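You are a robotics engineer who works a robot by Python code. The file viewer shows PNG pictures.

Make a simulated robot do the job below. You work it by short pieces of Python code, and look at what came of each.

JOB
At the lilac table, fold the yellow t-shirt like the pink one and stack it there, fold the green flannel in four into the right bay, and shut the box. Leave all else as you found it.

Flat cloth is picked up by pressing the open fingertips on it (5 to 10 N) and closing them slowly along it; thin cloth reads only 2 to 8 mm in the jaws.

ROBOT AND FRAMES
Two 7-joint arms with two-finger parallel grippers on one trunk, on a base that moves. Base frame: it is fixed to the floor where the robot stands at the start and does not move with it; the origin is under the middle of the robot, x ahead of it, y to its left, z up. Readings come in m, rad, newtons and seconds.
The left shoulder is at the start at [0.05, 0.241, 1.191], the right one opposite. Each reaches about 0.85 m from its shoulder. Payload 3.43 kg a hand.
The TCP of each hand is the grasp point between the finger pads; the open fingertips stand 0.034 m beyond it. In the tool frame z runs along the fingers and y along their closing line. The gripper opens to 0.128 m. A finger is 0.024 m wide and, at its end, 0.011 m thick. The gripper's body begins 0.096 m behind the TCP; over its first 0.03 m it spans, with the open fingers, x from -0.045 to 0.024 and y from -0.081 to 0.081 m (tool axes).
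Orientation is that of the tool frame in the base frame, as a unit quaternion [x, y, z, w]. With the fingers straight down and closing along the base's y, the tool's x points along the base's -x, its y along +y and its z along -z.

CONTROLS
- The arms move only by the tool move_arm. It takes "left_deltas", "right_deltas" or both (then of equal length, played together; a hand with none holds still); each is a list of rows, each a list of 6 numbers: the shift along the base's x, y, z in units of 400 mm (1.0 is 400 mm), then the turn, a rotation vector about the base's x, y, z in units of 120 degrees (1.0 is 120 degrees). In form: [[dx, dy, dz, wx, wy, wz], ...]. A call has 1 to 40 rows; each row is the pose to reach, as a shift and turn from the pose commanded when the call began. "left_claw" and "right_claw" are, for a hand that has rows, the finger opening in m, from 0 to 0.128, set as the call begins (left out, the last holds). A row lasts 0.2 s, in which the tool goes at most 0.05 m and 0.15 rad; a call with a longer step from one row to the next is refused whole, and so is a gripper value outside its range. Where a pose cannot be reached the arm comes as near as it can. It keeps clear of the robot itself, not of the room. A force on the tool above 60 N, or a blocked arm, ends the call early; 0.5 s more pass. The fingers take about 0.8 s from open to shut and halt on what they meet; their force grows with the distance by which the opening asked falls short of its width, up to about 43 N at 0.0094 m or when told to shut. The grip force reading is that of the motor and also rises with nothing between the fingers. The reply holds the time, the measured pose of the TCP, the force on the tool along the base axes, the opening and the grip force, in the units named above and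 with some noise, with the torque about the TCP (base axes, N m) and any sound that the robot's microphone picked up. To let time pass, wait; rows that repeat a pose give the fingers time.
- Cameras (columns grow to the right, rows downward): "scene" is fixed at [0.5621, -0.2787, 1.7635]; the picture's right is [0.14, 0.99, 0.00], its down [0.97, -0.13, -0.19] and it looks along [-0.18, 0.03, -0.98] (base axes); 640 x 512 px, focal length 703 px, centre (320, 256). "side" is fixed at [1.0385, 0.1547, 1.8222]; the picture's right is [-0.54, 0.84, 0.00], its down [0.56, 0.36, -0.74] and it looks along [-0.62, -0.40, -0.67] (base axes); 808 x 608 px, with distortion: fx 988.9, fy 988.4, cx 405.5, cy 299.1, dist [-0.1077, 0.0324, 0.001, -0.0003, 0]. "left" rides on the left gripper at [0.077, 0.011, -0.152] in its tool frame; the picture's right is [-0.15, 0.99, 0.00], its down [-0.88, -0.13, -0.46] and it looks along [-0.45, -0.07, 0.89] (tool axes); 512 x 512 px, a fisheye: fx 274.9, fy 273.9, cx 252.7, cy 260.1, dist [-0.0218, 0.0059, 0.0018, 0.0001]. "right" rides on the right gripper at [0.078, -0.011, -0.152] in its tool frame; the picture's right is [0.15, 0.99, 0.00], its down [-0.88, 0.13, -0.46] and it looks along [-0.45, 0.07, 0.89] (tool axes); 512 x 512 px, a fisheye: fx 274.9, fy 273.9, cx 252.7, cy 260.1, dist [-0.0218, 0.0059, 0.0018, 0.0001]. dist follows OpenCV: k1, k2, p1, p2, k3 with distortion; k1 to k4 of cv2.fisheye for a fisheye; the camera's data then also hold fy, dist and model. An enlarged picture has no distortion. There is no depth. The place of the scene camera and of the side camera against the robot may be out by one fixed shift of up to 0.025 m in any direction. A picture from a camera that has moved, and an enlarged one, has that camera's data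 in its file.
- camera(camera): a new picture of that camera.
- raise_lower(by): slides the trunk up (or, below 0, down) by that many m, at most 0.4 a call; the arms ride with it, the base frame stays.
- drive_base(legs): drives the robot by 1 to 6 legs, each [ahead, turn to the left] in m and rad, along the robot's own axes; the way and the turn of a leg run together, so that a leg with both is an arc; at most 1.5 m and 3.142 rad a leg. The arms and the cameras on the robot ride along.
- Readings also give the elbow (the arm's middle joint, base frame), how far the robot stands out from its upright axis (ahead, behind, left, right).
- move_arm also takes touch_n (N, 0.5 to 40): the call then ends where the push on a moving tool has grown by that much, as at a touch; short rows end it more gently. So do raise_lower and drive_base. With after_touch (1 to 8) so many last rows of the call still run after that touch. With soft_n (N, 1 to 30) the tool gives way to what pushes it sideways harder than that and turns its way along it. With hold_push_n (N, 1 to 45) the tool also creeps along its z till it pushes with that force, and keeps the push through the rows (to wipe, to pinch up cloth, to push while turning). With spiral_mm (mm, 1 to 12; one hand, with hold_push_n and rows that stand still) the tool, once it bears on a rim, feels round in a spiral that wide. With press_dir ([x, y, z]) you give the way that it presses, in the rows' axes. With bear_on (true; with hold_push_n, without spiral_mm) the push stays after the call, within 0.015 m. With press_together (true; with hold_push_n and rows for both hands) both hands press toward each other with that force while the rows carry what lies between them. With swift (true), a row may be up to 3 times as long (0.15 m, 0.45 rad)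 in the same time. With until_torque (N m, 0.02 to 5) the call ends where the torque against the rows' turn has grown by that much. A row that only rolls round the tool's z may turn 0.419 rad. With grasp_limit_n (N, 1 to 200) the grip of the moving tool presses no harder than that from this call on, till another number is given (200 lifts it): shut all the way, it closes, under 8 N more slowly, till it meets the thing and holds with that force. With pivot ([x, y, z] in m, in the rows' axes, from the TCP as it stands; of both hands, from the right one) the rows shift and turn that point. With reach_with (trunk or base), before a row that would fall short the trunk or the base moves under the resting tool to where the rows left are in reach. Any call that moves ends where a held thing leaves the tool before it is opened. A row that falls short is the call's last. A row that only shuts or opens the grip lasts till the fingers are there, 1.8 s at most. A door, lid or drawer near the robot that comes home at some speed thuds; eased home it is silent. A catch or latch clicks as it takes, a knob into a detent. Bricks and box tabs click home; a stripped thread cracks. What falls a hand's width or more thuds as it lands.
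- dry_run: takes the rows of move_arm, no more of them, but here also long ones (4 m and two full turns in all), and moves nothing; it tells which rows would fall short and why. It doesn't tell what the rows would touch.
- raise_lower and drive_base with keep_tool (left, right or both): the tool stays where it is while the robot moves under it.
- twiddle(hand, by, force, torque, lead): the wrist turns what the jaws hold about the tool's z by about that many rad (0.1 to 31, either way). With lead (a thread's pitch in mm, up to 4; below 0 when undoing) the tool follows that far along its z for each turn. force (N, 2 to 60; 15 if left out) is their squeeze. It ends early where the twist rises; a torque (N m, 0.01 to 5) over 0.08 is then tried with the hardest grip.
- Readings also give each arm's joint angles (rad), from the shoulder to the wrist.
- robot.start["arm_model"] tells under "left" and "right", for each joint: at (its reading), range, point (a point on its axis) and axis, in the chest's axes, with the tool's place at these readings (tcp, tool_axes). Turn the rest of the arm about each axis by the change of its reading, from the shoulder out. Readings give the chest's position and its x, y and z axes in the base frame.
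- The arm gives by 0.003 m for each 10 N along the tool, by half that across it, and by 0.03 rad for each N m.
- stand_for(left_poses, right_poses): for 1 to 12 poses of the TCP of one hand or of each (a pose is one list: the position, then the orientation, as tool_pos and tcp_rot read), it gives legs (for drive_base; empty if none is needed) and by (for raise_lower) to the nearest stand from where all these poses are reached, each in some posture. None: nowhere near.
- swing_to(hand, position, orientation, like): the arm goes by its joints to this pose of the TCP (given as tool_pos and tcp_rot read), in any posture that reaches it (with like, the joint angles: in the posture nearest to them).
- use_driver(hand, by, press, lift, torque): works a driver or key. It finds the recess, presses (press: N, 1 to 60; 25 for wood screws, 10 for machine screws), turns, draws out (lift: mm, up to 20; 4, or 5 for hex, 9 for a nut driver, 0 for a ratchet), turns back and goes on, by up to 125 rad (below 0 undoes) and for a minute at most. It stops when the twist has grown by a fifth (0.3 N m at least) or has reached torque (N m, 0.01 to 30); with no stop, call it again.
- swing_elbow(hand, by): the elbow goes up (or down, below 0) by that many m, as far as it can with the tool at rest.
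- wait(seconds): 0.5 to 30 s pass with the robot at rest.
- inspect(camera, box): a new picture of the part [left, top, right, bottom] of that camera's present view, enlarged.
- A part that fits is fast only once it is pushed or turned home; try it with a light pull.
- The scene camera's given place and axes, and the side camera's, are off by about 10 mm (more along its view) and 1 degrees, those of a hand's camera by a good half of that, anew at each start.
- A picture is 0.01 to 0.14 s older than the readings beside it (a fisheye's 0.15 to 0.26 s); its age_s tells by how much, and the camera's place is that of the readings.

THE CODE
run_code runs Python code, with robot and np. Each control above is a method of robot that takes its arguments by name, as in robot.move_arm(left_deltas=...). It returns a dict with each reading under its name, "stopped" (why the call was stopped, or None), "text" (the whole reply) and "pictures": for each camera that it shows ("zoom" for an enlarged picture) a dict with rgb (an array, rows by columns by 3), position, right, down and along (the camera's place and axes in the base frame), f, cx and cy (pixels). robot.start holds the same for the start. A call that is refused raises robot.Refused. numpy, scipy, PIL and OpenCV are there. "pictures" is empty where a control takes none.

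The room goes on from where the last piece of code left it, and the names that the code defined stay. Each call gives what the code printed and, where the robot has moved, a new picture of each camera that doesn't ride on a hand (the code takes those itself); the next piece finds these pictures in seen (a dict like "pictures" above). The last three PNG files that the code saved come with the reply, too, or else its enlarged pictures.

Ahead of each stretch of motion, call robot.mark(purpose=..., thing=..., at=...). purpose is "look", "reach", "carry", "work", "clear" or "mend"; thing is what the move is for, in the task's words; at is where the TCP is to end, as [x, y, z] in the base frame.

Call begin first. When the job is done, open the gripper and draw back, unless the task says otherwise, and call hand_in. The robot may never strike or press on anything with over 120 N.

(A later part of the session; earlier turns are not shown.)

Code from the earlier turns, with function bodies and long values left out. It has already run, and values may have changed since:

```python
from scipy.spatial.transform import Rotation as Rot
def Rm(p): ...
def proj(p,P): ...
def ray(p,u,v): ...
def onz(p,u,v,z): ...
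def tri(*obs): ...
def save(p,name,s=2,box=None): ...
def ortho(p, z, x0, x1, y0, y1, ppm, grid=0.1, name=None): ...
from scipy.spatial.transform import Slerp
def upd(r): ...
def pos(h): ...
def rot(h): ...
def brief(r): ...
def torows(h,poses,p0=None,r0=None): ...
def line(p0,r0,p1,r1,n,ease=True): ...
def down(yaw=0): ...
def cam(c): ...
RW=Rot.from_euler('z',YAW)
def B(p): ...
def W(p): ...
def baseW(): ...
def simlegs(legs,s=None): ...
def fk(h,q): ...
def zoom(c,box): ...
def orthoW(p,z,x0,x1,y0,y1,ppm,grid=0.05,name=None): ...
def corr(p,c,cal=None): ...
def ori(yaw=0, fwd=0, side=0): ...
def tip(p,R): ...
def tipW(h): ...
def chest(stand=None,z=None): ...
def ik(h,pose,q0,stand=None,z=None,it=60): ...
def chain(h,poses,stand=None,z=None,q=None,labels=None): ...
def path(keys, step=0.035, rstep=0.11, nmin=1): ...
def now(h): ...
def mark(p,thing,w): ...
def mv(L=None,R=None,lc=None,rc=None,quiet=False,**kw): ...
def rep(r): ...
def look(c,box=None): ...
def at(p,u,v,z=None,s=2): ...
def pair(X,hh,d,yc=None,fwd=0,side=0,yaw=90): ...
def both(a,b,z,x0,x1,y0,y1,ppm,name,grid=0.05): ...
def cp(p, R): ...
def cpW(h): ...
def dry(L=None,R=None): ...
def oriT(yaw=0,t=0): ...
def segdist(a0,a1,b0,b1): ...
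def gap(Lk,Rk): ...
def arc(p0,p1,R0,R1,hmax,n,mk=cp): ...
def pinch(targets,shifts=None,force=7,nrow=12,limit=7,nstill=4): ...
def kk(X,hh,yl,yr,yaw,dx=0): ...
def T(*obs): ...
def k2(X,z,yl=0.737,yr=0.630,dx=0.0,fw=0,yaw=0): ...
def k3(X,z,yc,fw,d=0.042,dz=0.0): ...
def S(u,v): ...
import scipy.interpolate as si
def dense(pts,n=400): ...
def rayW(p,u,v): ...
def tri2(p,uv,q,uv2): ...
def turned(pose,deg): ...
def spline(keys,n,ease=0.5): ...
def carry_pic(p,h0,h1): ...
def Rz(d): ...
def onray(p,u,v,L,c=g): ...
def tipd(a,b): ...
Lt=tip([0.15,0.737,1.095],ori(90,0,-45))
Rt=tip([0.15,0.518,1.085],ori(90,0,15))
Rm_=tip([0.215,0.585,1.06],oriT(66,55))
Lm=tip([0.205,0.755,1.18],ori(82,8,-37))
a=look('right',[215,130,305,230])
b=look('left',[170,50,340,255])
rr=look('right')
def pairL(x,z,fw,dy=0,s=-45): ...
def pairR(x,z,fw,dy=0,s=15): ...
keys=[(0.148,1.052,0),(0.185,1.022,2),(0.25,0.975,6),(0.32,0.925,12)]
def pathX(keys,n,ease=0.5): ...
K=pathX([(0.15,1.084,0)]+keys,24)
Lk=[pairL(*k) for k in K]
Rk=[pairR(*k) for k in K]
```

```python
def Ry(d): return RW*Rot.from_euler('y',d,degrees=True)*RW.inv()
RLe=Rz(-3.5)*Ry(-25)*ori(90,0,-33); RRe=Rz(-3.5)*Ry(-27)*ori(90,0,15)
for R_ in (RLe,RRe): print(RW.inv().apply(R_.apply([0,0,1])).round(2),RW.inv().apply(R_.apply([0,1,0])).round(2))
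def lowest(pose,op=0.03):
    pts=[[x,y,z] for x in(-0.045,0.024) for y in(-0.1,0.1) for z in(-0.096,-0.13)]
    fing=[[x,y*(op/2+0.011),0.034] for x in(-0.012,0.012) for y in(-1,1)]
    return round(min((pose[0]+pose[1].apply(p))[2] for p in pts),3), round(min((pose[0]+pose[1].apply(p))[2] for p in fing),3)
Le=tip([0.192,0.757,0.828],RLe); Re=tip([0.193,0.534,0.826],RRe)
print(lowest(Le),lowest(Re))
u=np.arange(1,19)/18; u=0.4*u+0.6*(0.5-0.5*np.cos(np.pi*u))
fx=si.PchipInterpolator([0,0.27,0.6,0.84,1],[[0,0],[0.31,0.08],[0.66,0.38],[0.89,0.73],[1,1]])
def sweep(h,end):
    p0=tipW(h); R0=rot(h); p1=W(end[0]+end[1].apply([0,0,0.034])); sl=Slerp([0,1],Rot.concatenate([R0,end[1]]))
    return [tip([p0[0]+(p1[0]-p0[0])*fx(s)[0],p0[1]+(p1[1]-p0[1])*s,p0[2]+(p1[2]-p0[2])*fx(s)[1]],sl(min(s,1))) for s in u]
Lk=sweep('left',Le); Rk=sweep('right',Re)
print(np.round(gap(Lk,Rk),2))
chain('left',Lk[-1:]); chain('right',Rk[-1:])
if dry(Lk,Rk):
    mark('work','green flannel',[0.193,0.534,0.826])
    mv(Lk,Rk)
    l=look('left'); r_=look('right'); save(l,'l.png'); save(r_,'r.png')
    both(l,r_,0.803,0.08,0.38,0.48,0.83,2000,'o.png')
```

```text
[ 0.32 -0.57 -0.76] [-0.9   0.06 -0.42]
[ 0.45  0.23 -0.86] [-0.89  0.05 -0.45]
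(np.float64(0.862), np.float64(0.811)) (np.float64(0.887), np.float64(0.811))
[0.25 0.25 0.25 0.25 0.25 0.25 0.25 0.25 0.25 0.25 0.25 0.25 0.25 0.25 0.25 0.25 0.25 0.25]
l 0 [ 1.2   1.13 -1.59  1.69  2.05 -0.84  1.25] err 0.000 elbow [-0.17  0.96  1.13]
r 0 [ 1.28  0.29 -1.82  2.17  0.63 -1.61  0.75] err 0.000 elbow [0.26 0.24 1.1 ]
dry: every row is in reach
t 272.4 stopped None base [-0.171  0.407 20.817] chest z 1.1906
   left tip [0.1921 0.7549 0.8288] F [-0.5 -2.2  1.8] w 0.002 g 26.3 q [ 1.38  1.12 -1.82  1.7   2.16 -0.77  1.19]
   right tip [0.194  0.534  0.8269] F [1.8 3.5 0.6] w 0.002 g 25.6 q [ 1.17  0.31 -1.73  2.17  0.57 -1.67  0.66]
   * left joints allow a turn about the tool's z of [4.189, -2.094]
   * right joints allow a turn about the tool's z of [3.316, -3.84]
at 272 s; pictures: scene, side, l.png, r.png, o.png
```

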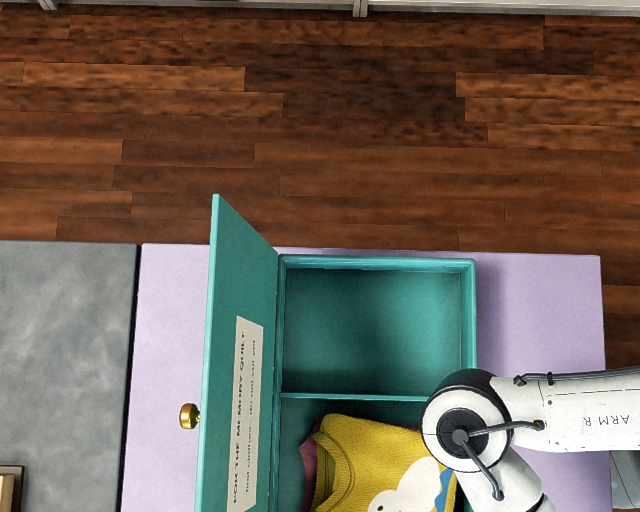

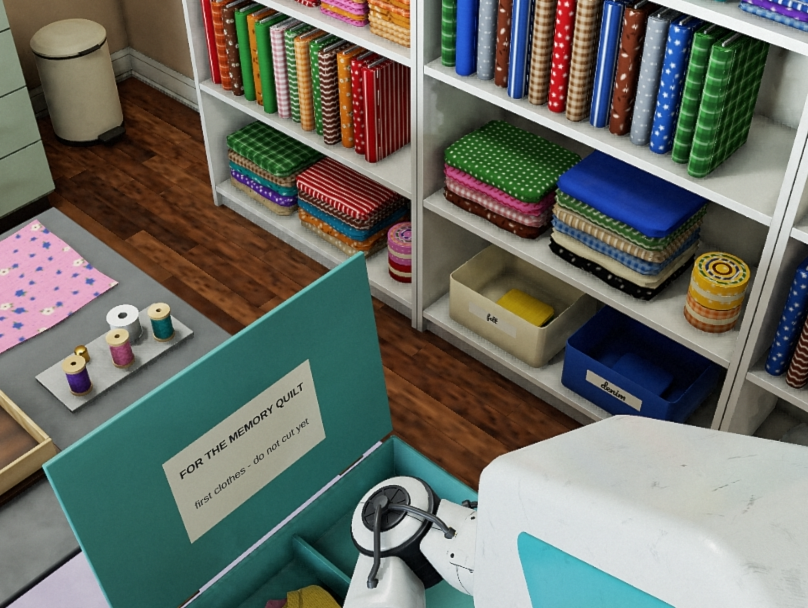

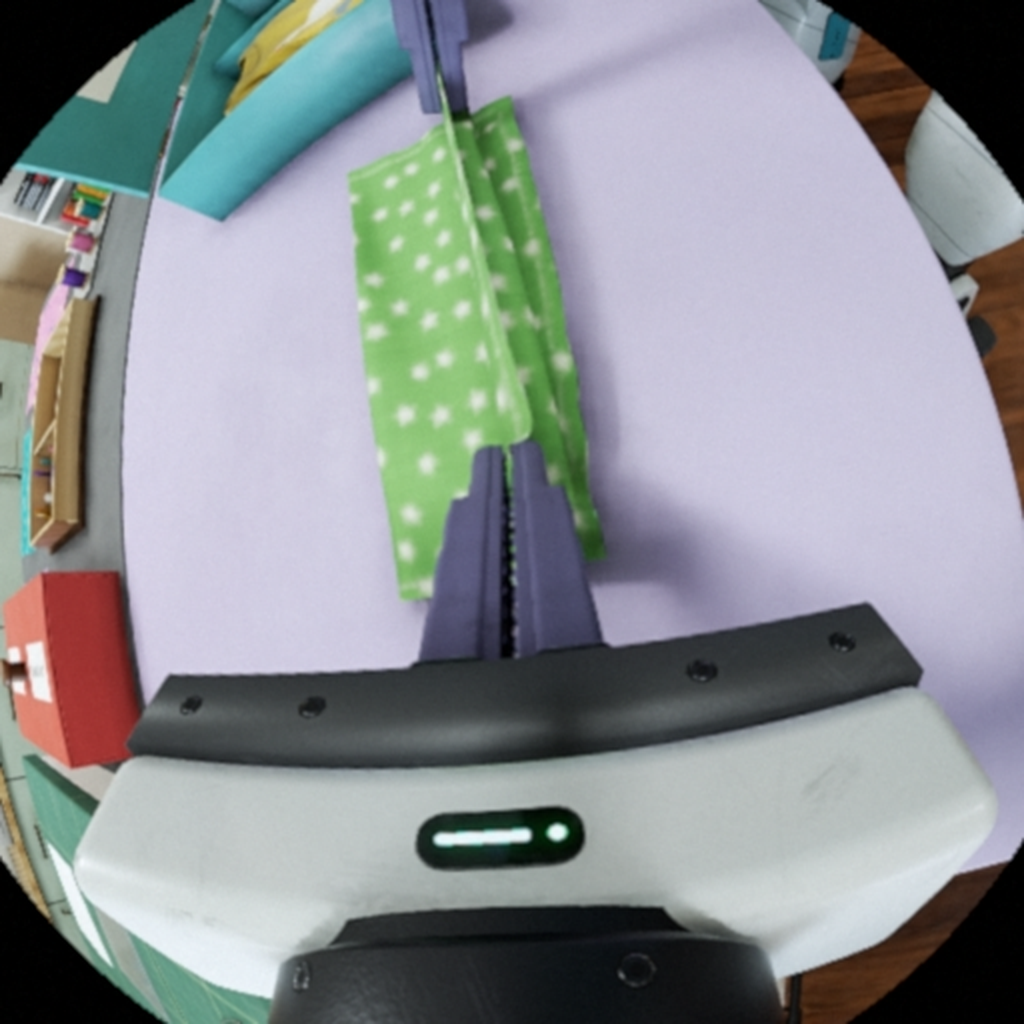

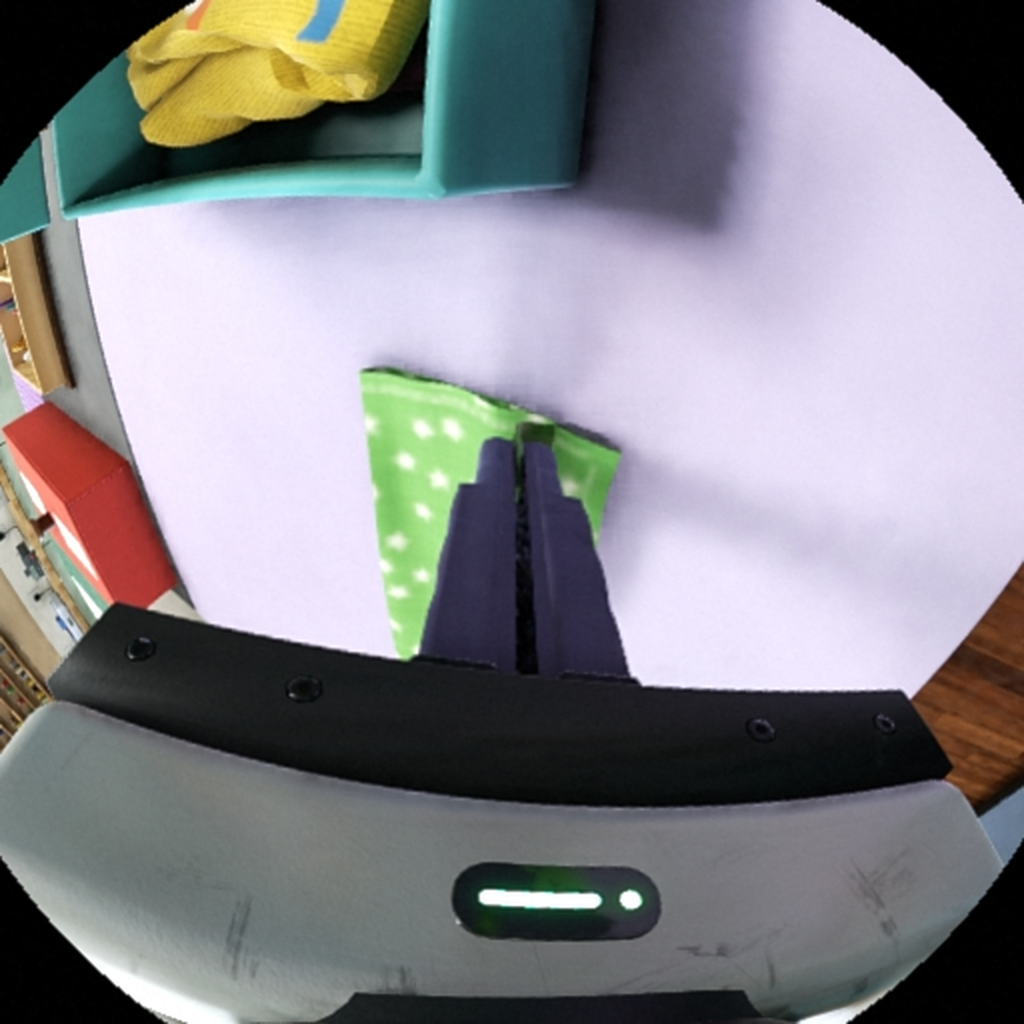

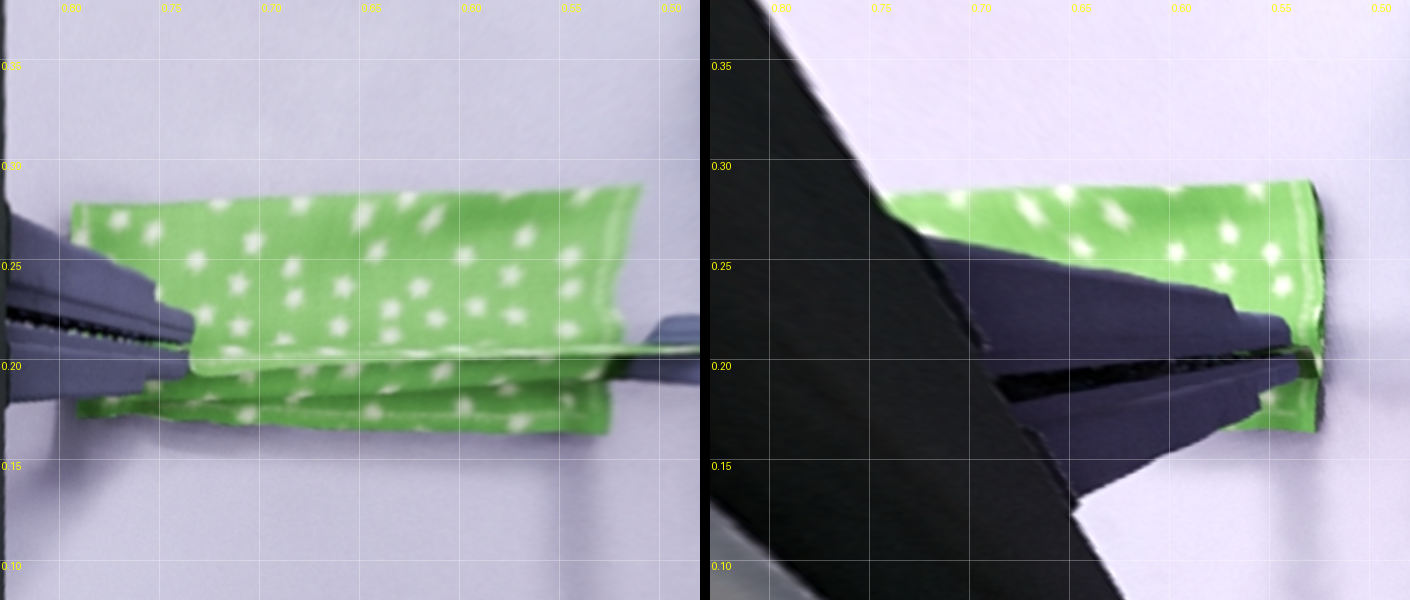

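```python
b=look('left',[180,190,320,320]); save(b,'b.png')
a=look('right',[170,170,320,320]); save(a,'a.png')
c=look('left',[165,20,275,130]); save(c,'c.png')
print('foldR',T((l,349,178),(r_,361,369)),'B',T((l,511,97),(r_,620,451)))
for z in (0.80,0.81,0.815): print(z,at(l,401,598,z),at(l,605,557,z))
```

```text
foldR (array([0.2808, 0.5244, 0.8095]), [0.0009, 0.0009]) B (array([0.1633, 0.5276, 0.8016]), [0.0008, 0.0008])
0.8 [0.2799 0.793  0.8   ] [0.1723 0.7916 0.8   ]
0.81 [0.2714 0.7933 0.81  ] [0.1689 0.792  0.81  ]
0.815 [0.2672 0.7934 0.815 ] [0.1672 0.7922 0.815 ]
at 272 s; pictures: b.png, a.png, c.png
```

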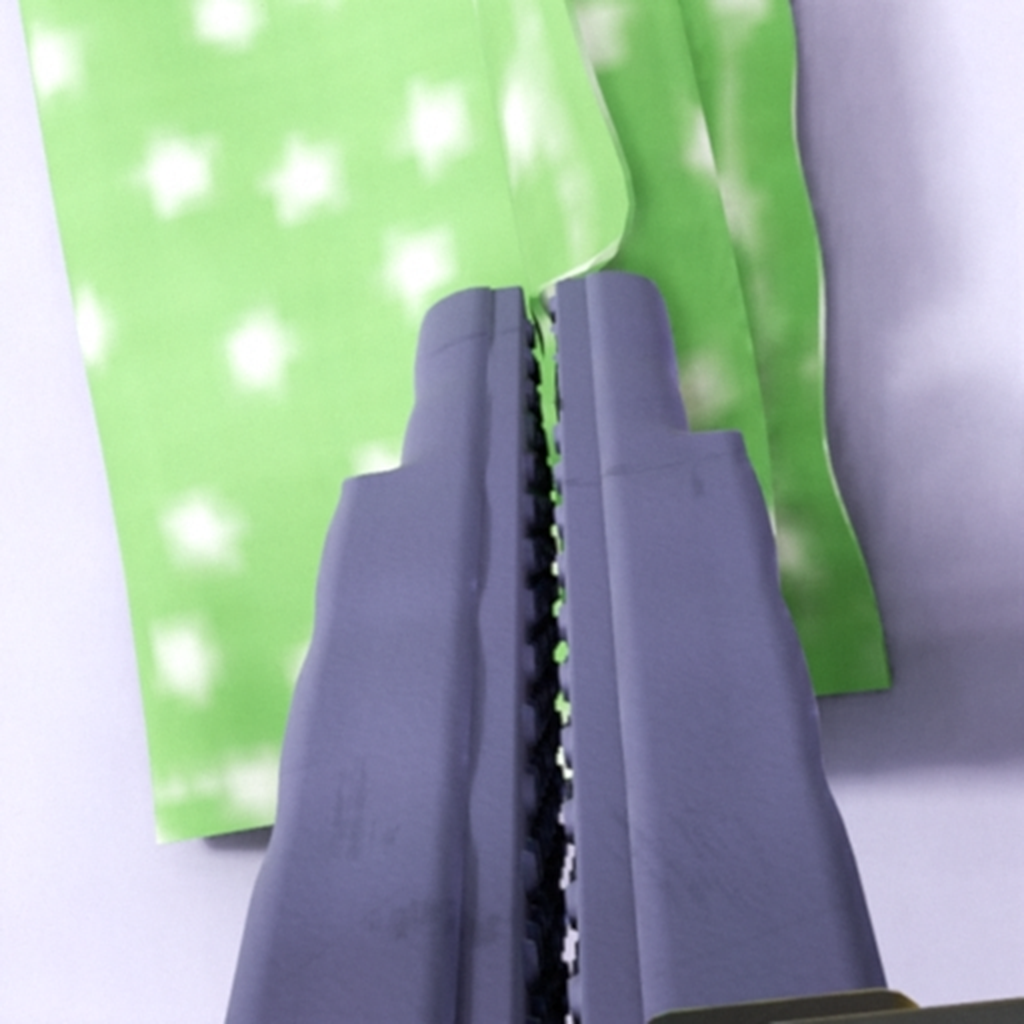

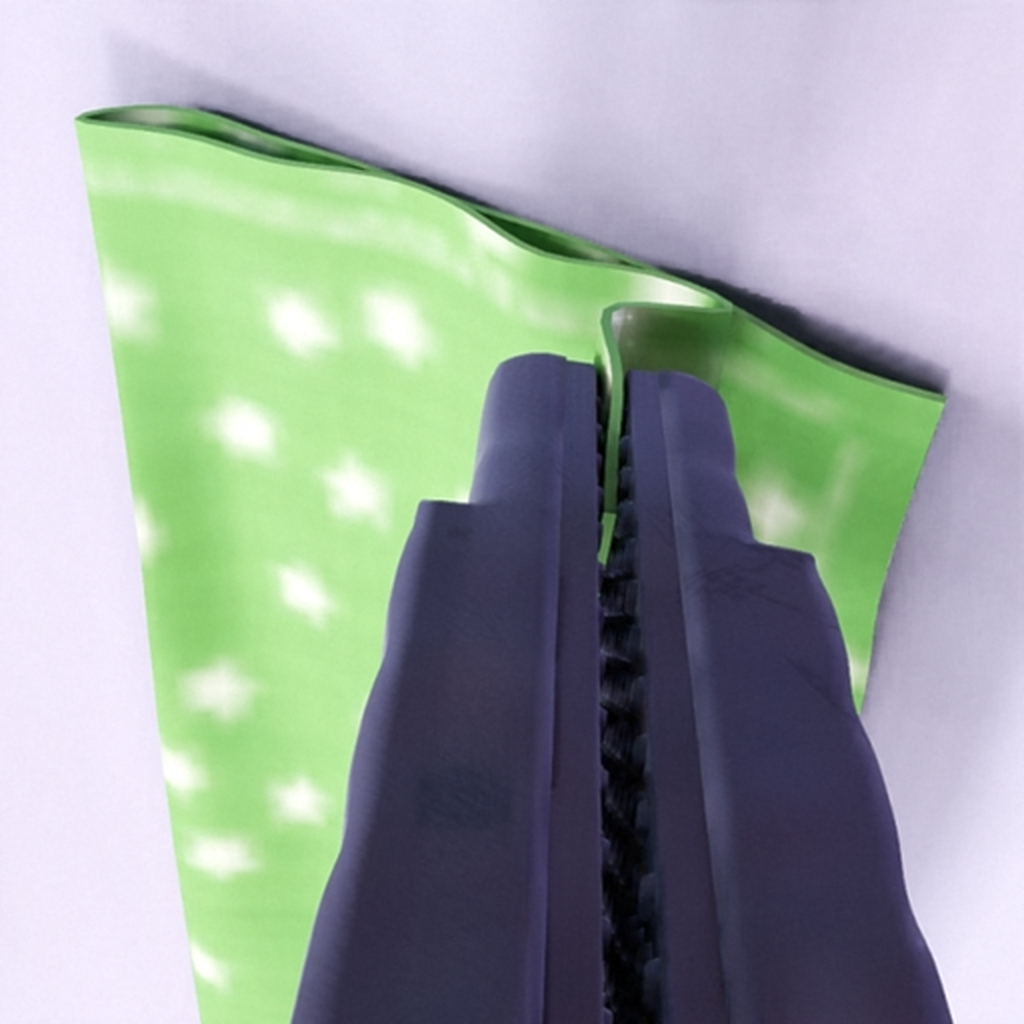

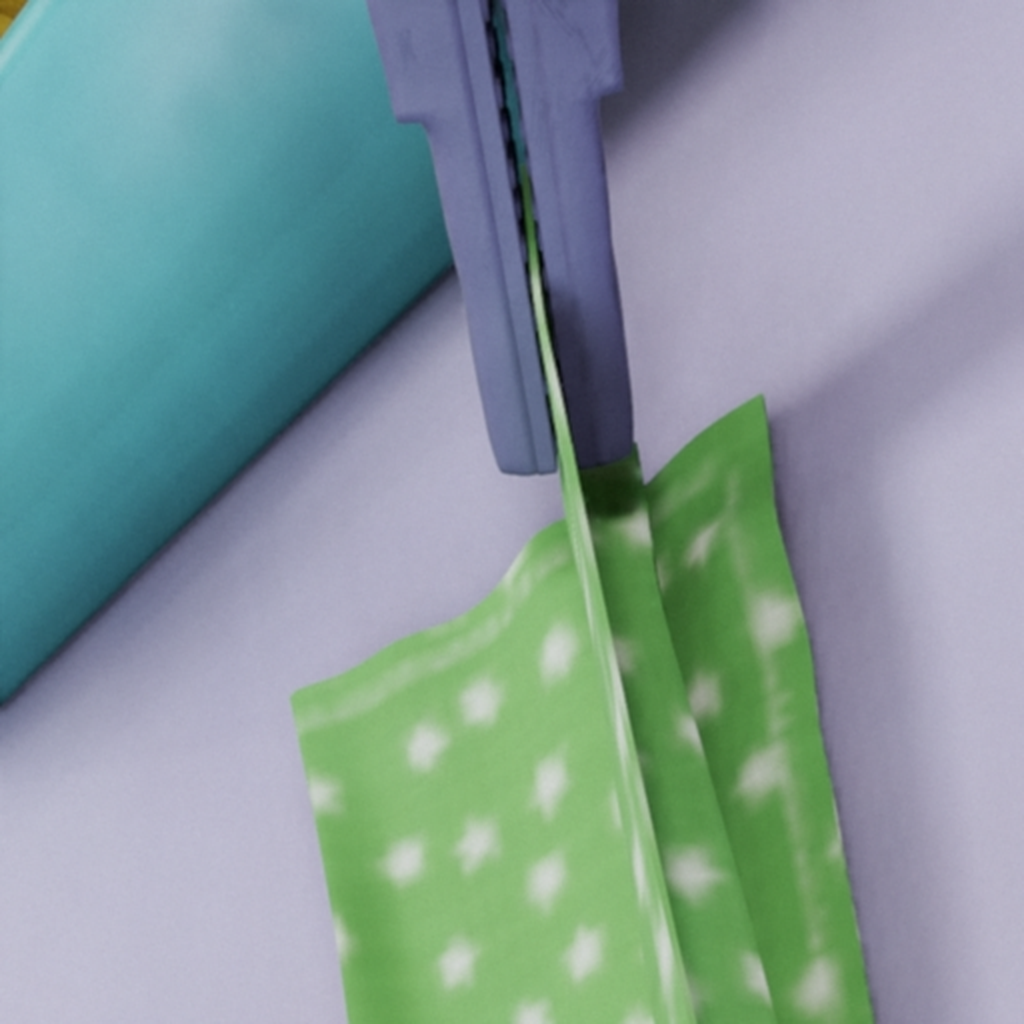

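```python
def multi(keys,n,ease=0.5):
    # keys: list of (left pose, right pose); common timing
    PL=np.array([k[0][0] for k in keys]); PR=np.array([k[1][0] for k in keys])
    tl=np.array([k[0][0]+k[0][1].apply([0,0,.034]) for k in keys]); tr=np.array([k[1][0]+k[1][1].apply([0,0,.034]) for k in keys])
    d=np.r_[0,np.cumsum(np.maximum(np.linalg.norm(np.diff(tl,axis=0),axis=1),np.linalg.norm(np.diff(tr,axis=0),axis=1))+1e-4)]
    u=np.arange(1,n+1)/n; s=np.clip(((1-ease)*u+ease*(0.5-0.5*np.cos(np.pi*u)))*d[-1],0,d[-1]); out=[]
    for j,t in ((0,tl),(1,tr)):
        f=si.PchipInterpolator(d,t); sl=Slerp(d,Rot.concatenate([k[j][1] for k in keys]))
        out.append([(f(x)-sl(x).apply([0,0,.034]),sl(x)) for x in s])
    return out
RL1=Rz(12)*ori(90,16,-45); RR1=ori(90,14,15)
keys=[(now('left'),now('right')),
 (tip([0.215,0.756,0.89],Rz(2)*Ry(-20)*ori(90,0,-39)),tip([0.218,0.534,0.89],Ry(-22)*ori(90,0,15))),
 (tip([0.275,0.757,0.922],Rz(6)*ori(90,16,-44)),tip([0.278,0.533,0.918],ori(90,16,15))),
 (tip([0.335,0.757,0.90],RL1),tip([0.33,0.533,0.902],RR1)),
 (tip([0.37,0.757,0.868],Rz(16)*ori(90,20,-45)),tip([0.365,0.533,0.872],RR1))]
Lk,Rk=multi(keys,20)
chain('left',Lk[-1:]); chain('right',Rk[-1:])
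print(W(Rk[-1][0]+Rk[-1][1].apply([0,0.1,-0.13])),W(Rk[-1][0]+Rk[-1][1].apply([0,-0.1,-0.13])))
if dry(Lk,Rk):
    mark('mend','green flannel',[0.365,0.533,0.872])
    mv(Lk,Rk)
    l=look('left'); r_=look('right'); save(l,'l.png'); save(r_,'r.png')
    both(l,r_,0.801,0.1,0.42,0.48,0.83,2000,'o.png')
```

```text
l 0 [ 1.21  0.73 -1.42  1.19  2.08 -0.83  1.74] err 0.000 elbow [-0.06  0.91  1.11]
r 0 [ 1.37  0.53 -1.52  1.69  1.15 -1.28  0.02] err 0.000 elbow [0.27 0.17 1.14]
[0.2283 0.4981 1.0023] [0.4224 0.4856 1.0491]
dry: every row is in reach
t 276.8 stopped None base [-0.171  0.407 20.817] chest z 1.1903
   left tip [0.3696 0.757  0.8678] F [ 0.9 -4.1  2.6] w 0.002 g 26.4 q [ 1.4   0.73 -1.76  1.19  2.4  -0.72  1.61]
   right tip [0.3636 0.5332 0.8721] F [-0.5  5.3 -0.3] w 0.002 g 25.9 q [ 1.3   0.52 -1.42  1.7   1.1  -1.34  0.  ]
   * left joints allow a turn about the tool's z of [4.712, -1.571]
   * right joints allow a turn about the tool's z of [4.014, -3.142]
at 277 s; pictures: scene, side, l.png, r.png, o.png
```

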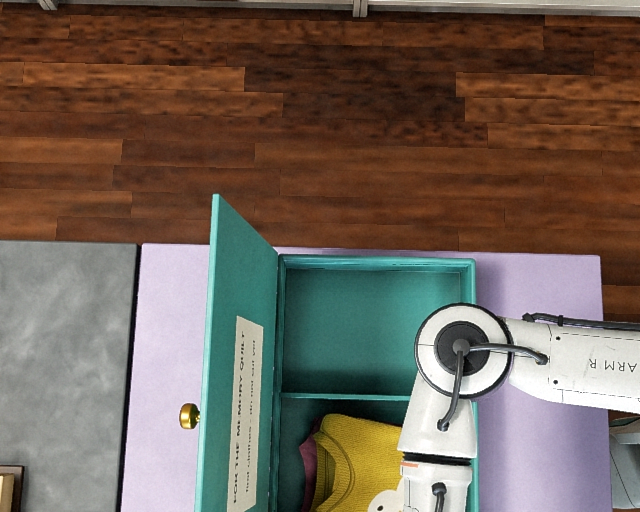

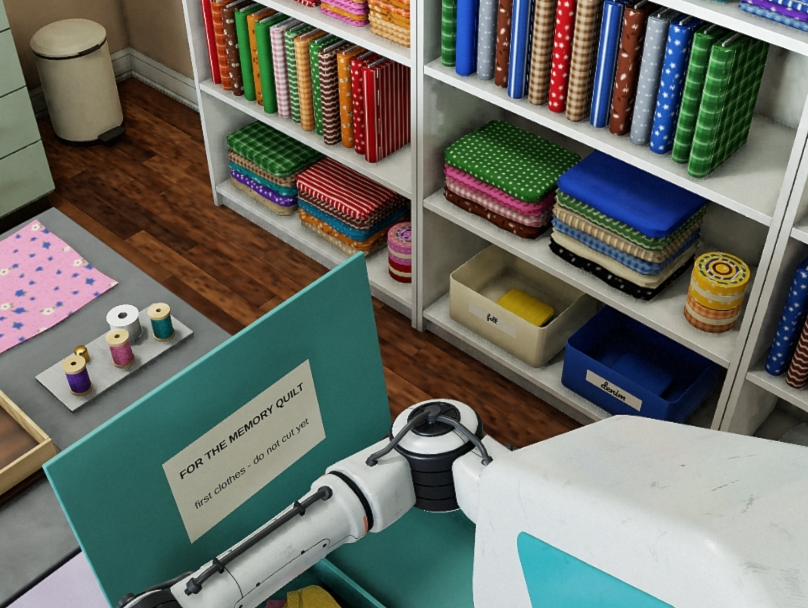

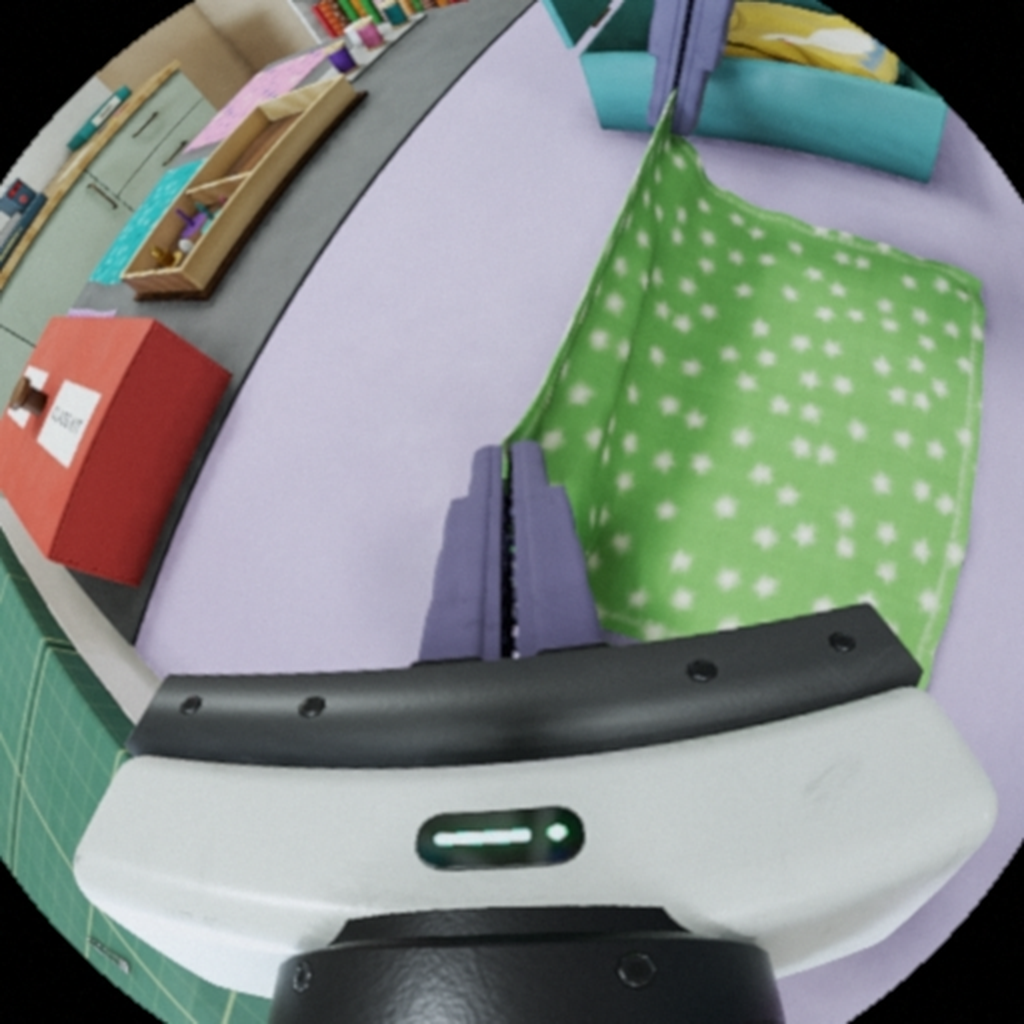

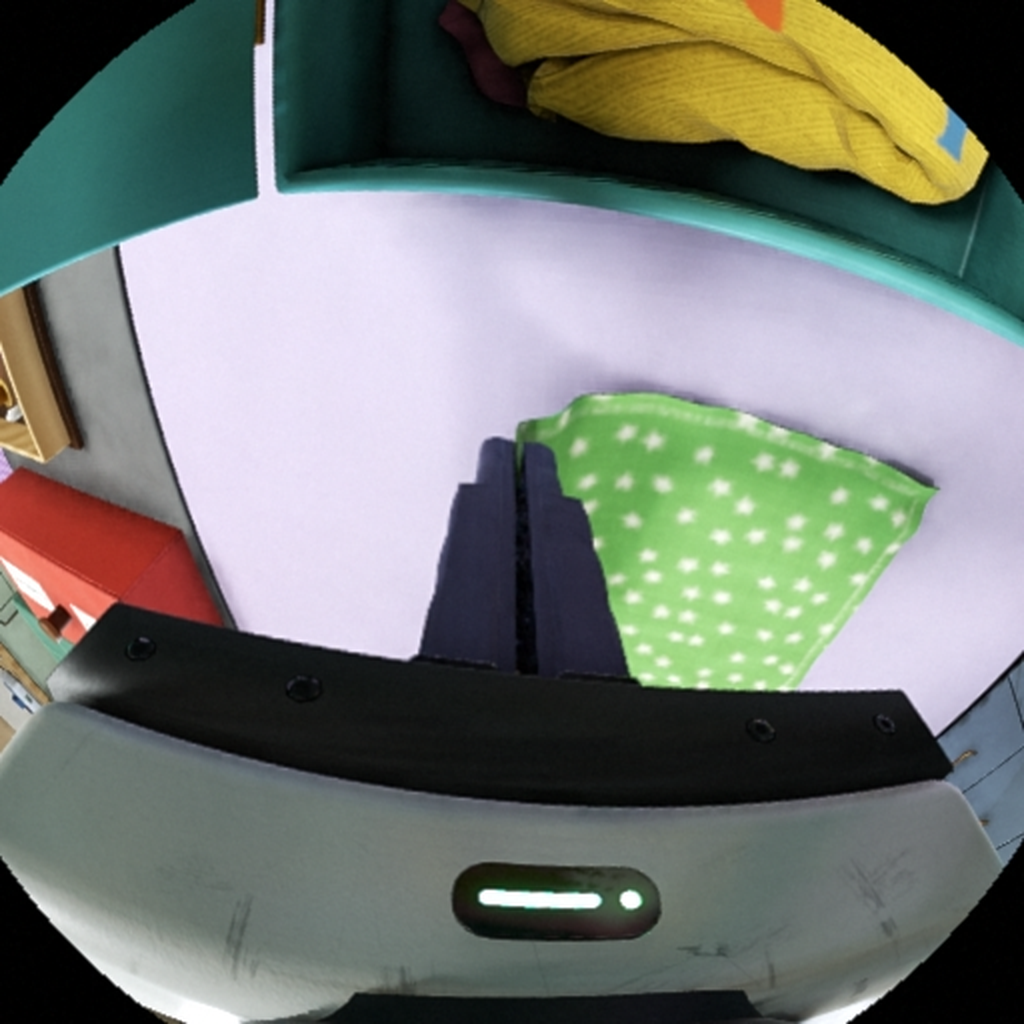

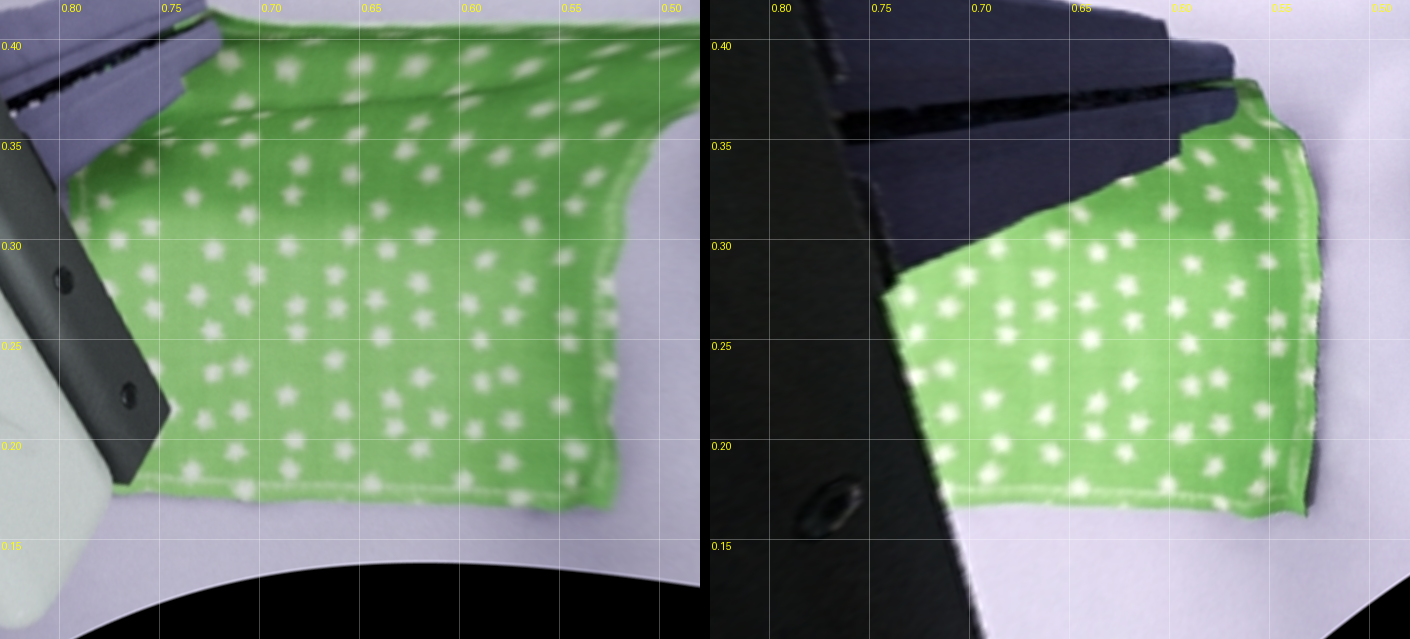

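```python
keys=[(now('left'),now('right'))]
RLs=[rot('left'),Rz(4)*ori(90,14,-45),RLe]; sL=Slerp([0,0.4,1],Rot.concatenate(RLs)); sR=Slerp([0,1],Rot.concatenate([rot('right'),RRe]))
for t,ang,rl,rr_ in [(0.2,68,0.094,0.099),(0.4,90,0.095,0.102),(0.6,115,0.097,0.102),(0.8,142,0.099,0.102),(1.0,167,0.100,0.102)]:
    c,s=np.cos(np.radians(ang)),np.sin(np.radians(ang))
    keys.append((tip([0.304+rl*c,0.757+0.001*t,0.803+rl*s],sL(t)),tip([0.295+rr_*c,0.537+0.001*t,0.803+rr_*s],sR(t))))
Lk,Rk=multi(keys,24)
print(lowest(Lk[-1]),lowest(Rk[-1]))
if dry(Lk,Rk):
    mark('work','green flannel',[0.196,0.538,0.826])
    mv(Lk,Rk)
    l=look('left'); r_=look('right'); save(l,'l.png')
    a=look('right',[170,170,320,320]); save(a,'a.png')
    both(l,r_,0.803,0.08,0.38,0.48,0.83,2000,'o.png')
```

```text
(np.float64(0.86), np.float64(0.809)) (np.float64(0.887), np.float64(0.811))
dry: every row is in reach
t 281.9 stopped None base [-0.171  0.407 20.817] chest z 1.1893
   left tip [0.2067 0.7587 0.8251] F [-0.3 -2.1  1.7] w 0.002 g 26.5 q [ 1.38  1.08 -1.83  1.63  2.2  -0.77  1.17]
   right tip [0.1964 0.538  0.8259] F [ 0.3  2.2 -0.1] w 0.002 g 26.0 q [ 1.18  0.31 -1.72  2.15  0.59 -1.66  0.64]
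   * left joints allow a turn about the tool's z of [4.189, -2.269]
   * right joints allow a turn about the tool's z of [3.316, -3.84]
at 282 s; pictures: scene, side, l.png, a.png, o.png
```

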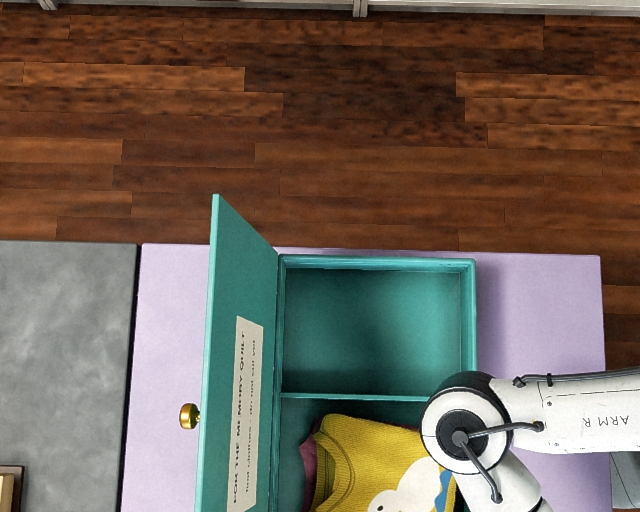

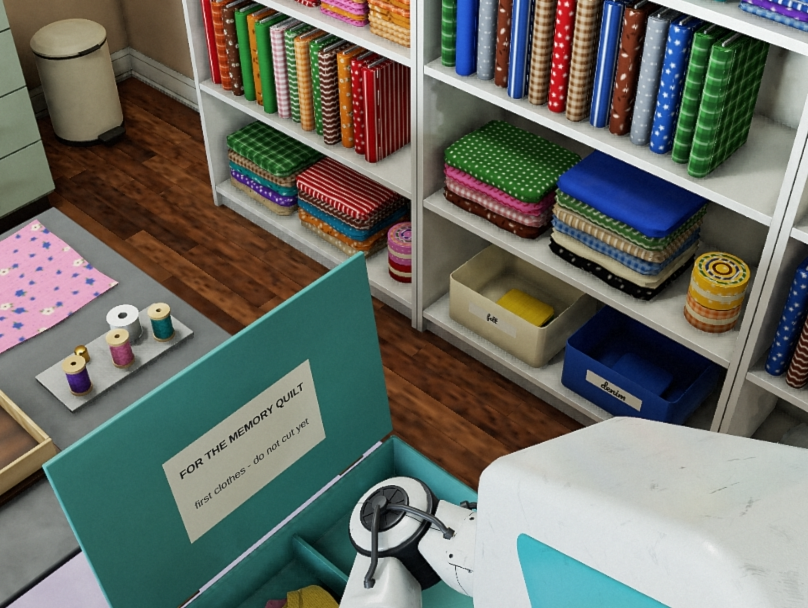

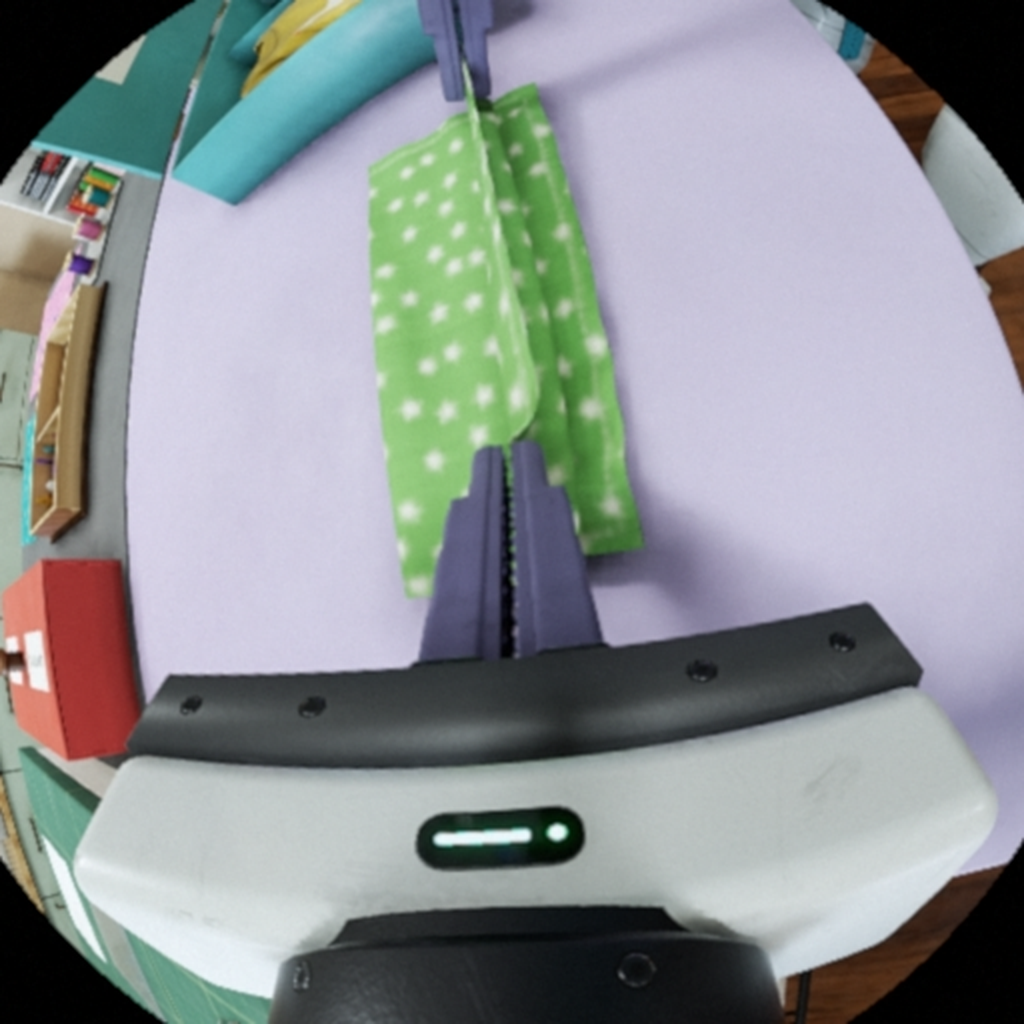

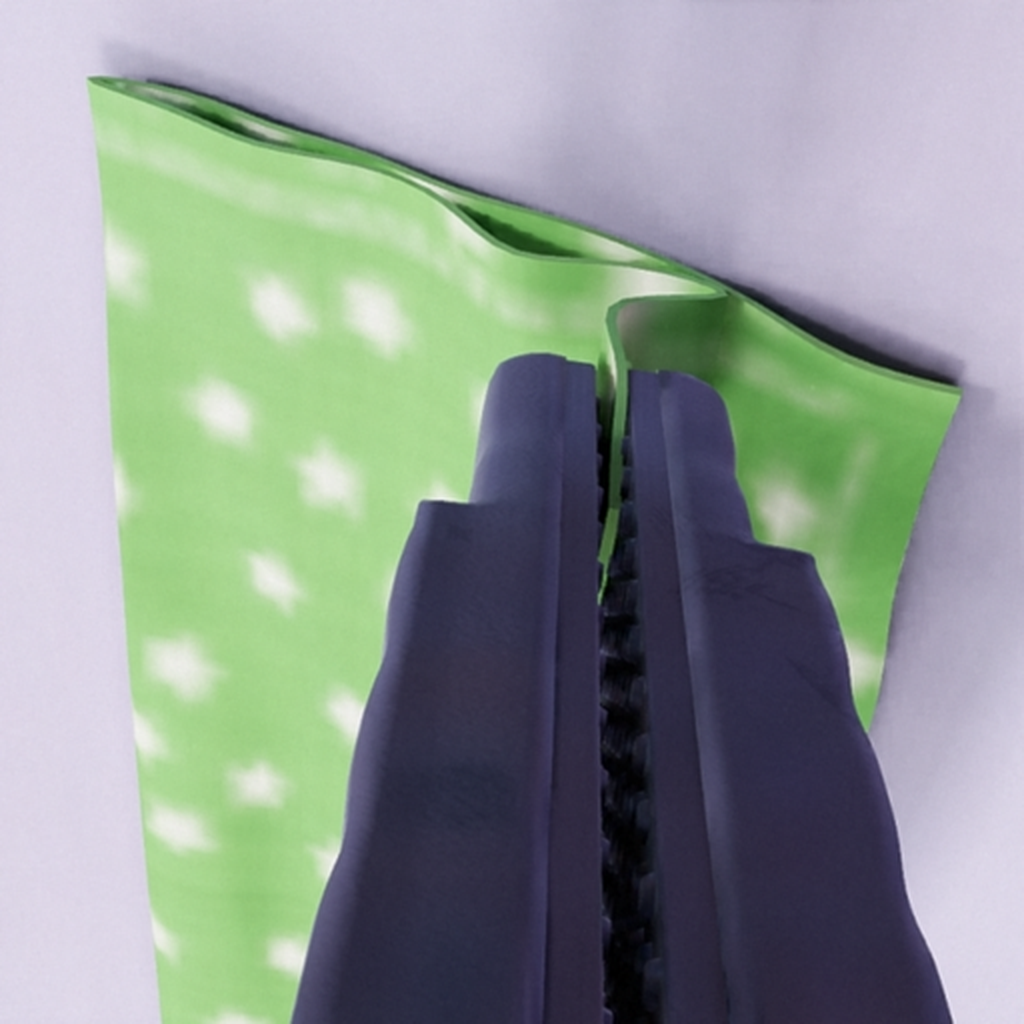

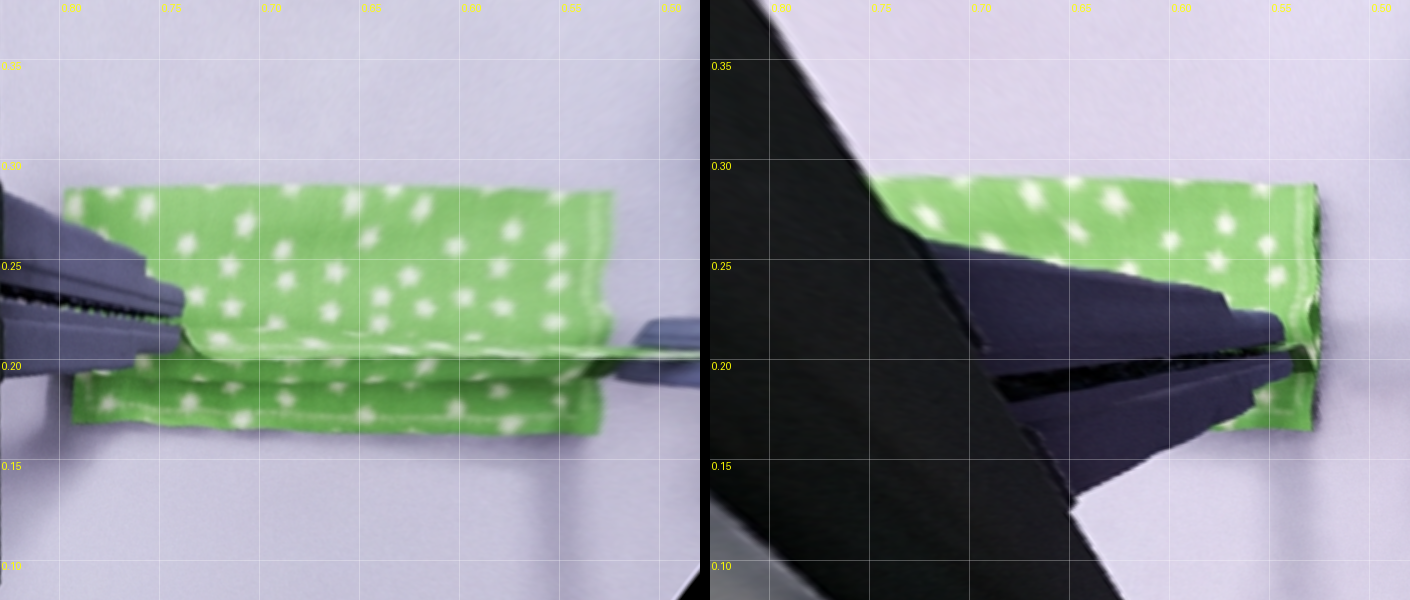

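```python
keys=[(now('left'),now('right')),
 (tip([0.228,0.757,0.872],Rz(2)*Ry(-20)*ori(90,0,-39)),tip([0.222,0.538,0.877],Ry(-22)*ori(90,0,15))),
 (tip([0.285,0.757,0.895],Rz(6)*ori(90,16,-44)),tip([0.28,0.538,0.902],ori(90,16,15))),
 (tip([0.335,0.757,0.878],RL1),tip([0.33,0.538,0.886],RR1)),
 (tip([0.36,0.757,0.858],Rz(14)*ori(90,18,-45)),tip([0.355,0.538,0.866],RR1))]
L1_,R1_=multi(keys,16,ease=0.6)
keys=[keys[-1],
 (tip([0.335,0.757,0.871],RL1),tip([0.33,0.538,0.882],RR1)),
 (tip([0.308,0.757,0.876],Rz(6)*ori(90,16,-44)),tip([0.30,0.538,0.888],ori(90,16,15))),
 (tip([0.262,0.757,0.868],Rz(2)*Ry(-18)*ori(90,0,-41)),tip([0.255,0.538,0.879],Ry(-20)*ori(90,0,15)))]
L2_,R2_=multi(keys,12,ease=0.6)
Lk=L1_+L2_; Rk=R1_+R2_
if dry(Lk,Rk):
    mark('mend','green flannel',[0.255,0.538,0.879])
    mv(Lk,Rk)
    l=look('left'); r_=look('right'); save(l,'l.png')
    a=look('right',[170,150,340,320]); save(a,'a.png')
    both(l,r_,0.803,0.08,0.38,0.48,0.83,2000,'o.png')
```

```text
dry: every row is in reach
t 288.0 stopped None base [-0.171  0.407 20.817] chest z 1.1906
   left tip [0.2629 0.7577 0.8684] F [-0.1 -1.9  1.2] w 0.002 g 25.8 q [ 1.41  0.88 -1.74  1.32  2.35 -1.03  1.23]
   right tip [0.2551 0.5369 0.8785] F [ 0.9  2.3 -0.7] w 0.002 g 25.7 q [ 1.29  0.47 -1.52  2.09  0.9  -1.51  0.35]
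   * left joints allow a turn about the tool's z of [4.363, -1.92]
   * right joints allow a turn about the tool's z of [3.316, -4.014]
at 288 s; pictures: scene, side, l.png, a.png, o.png
```

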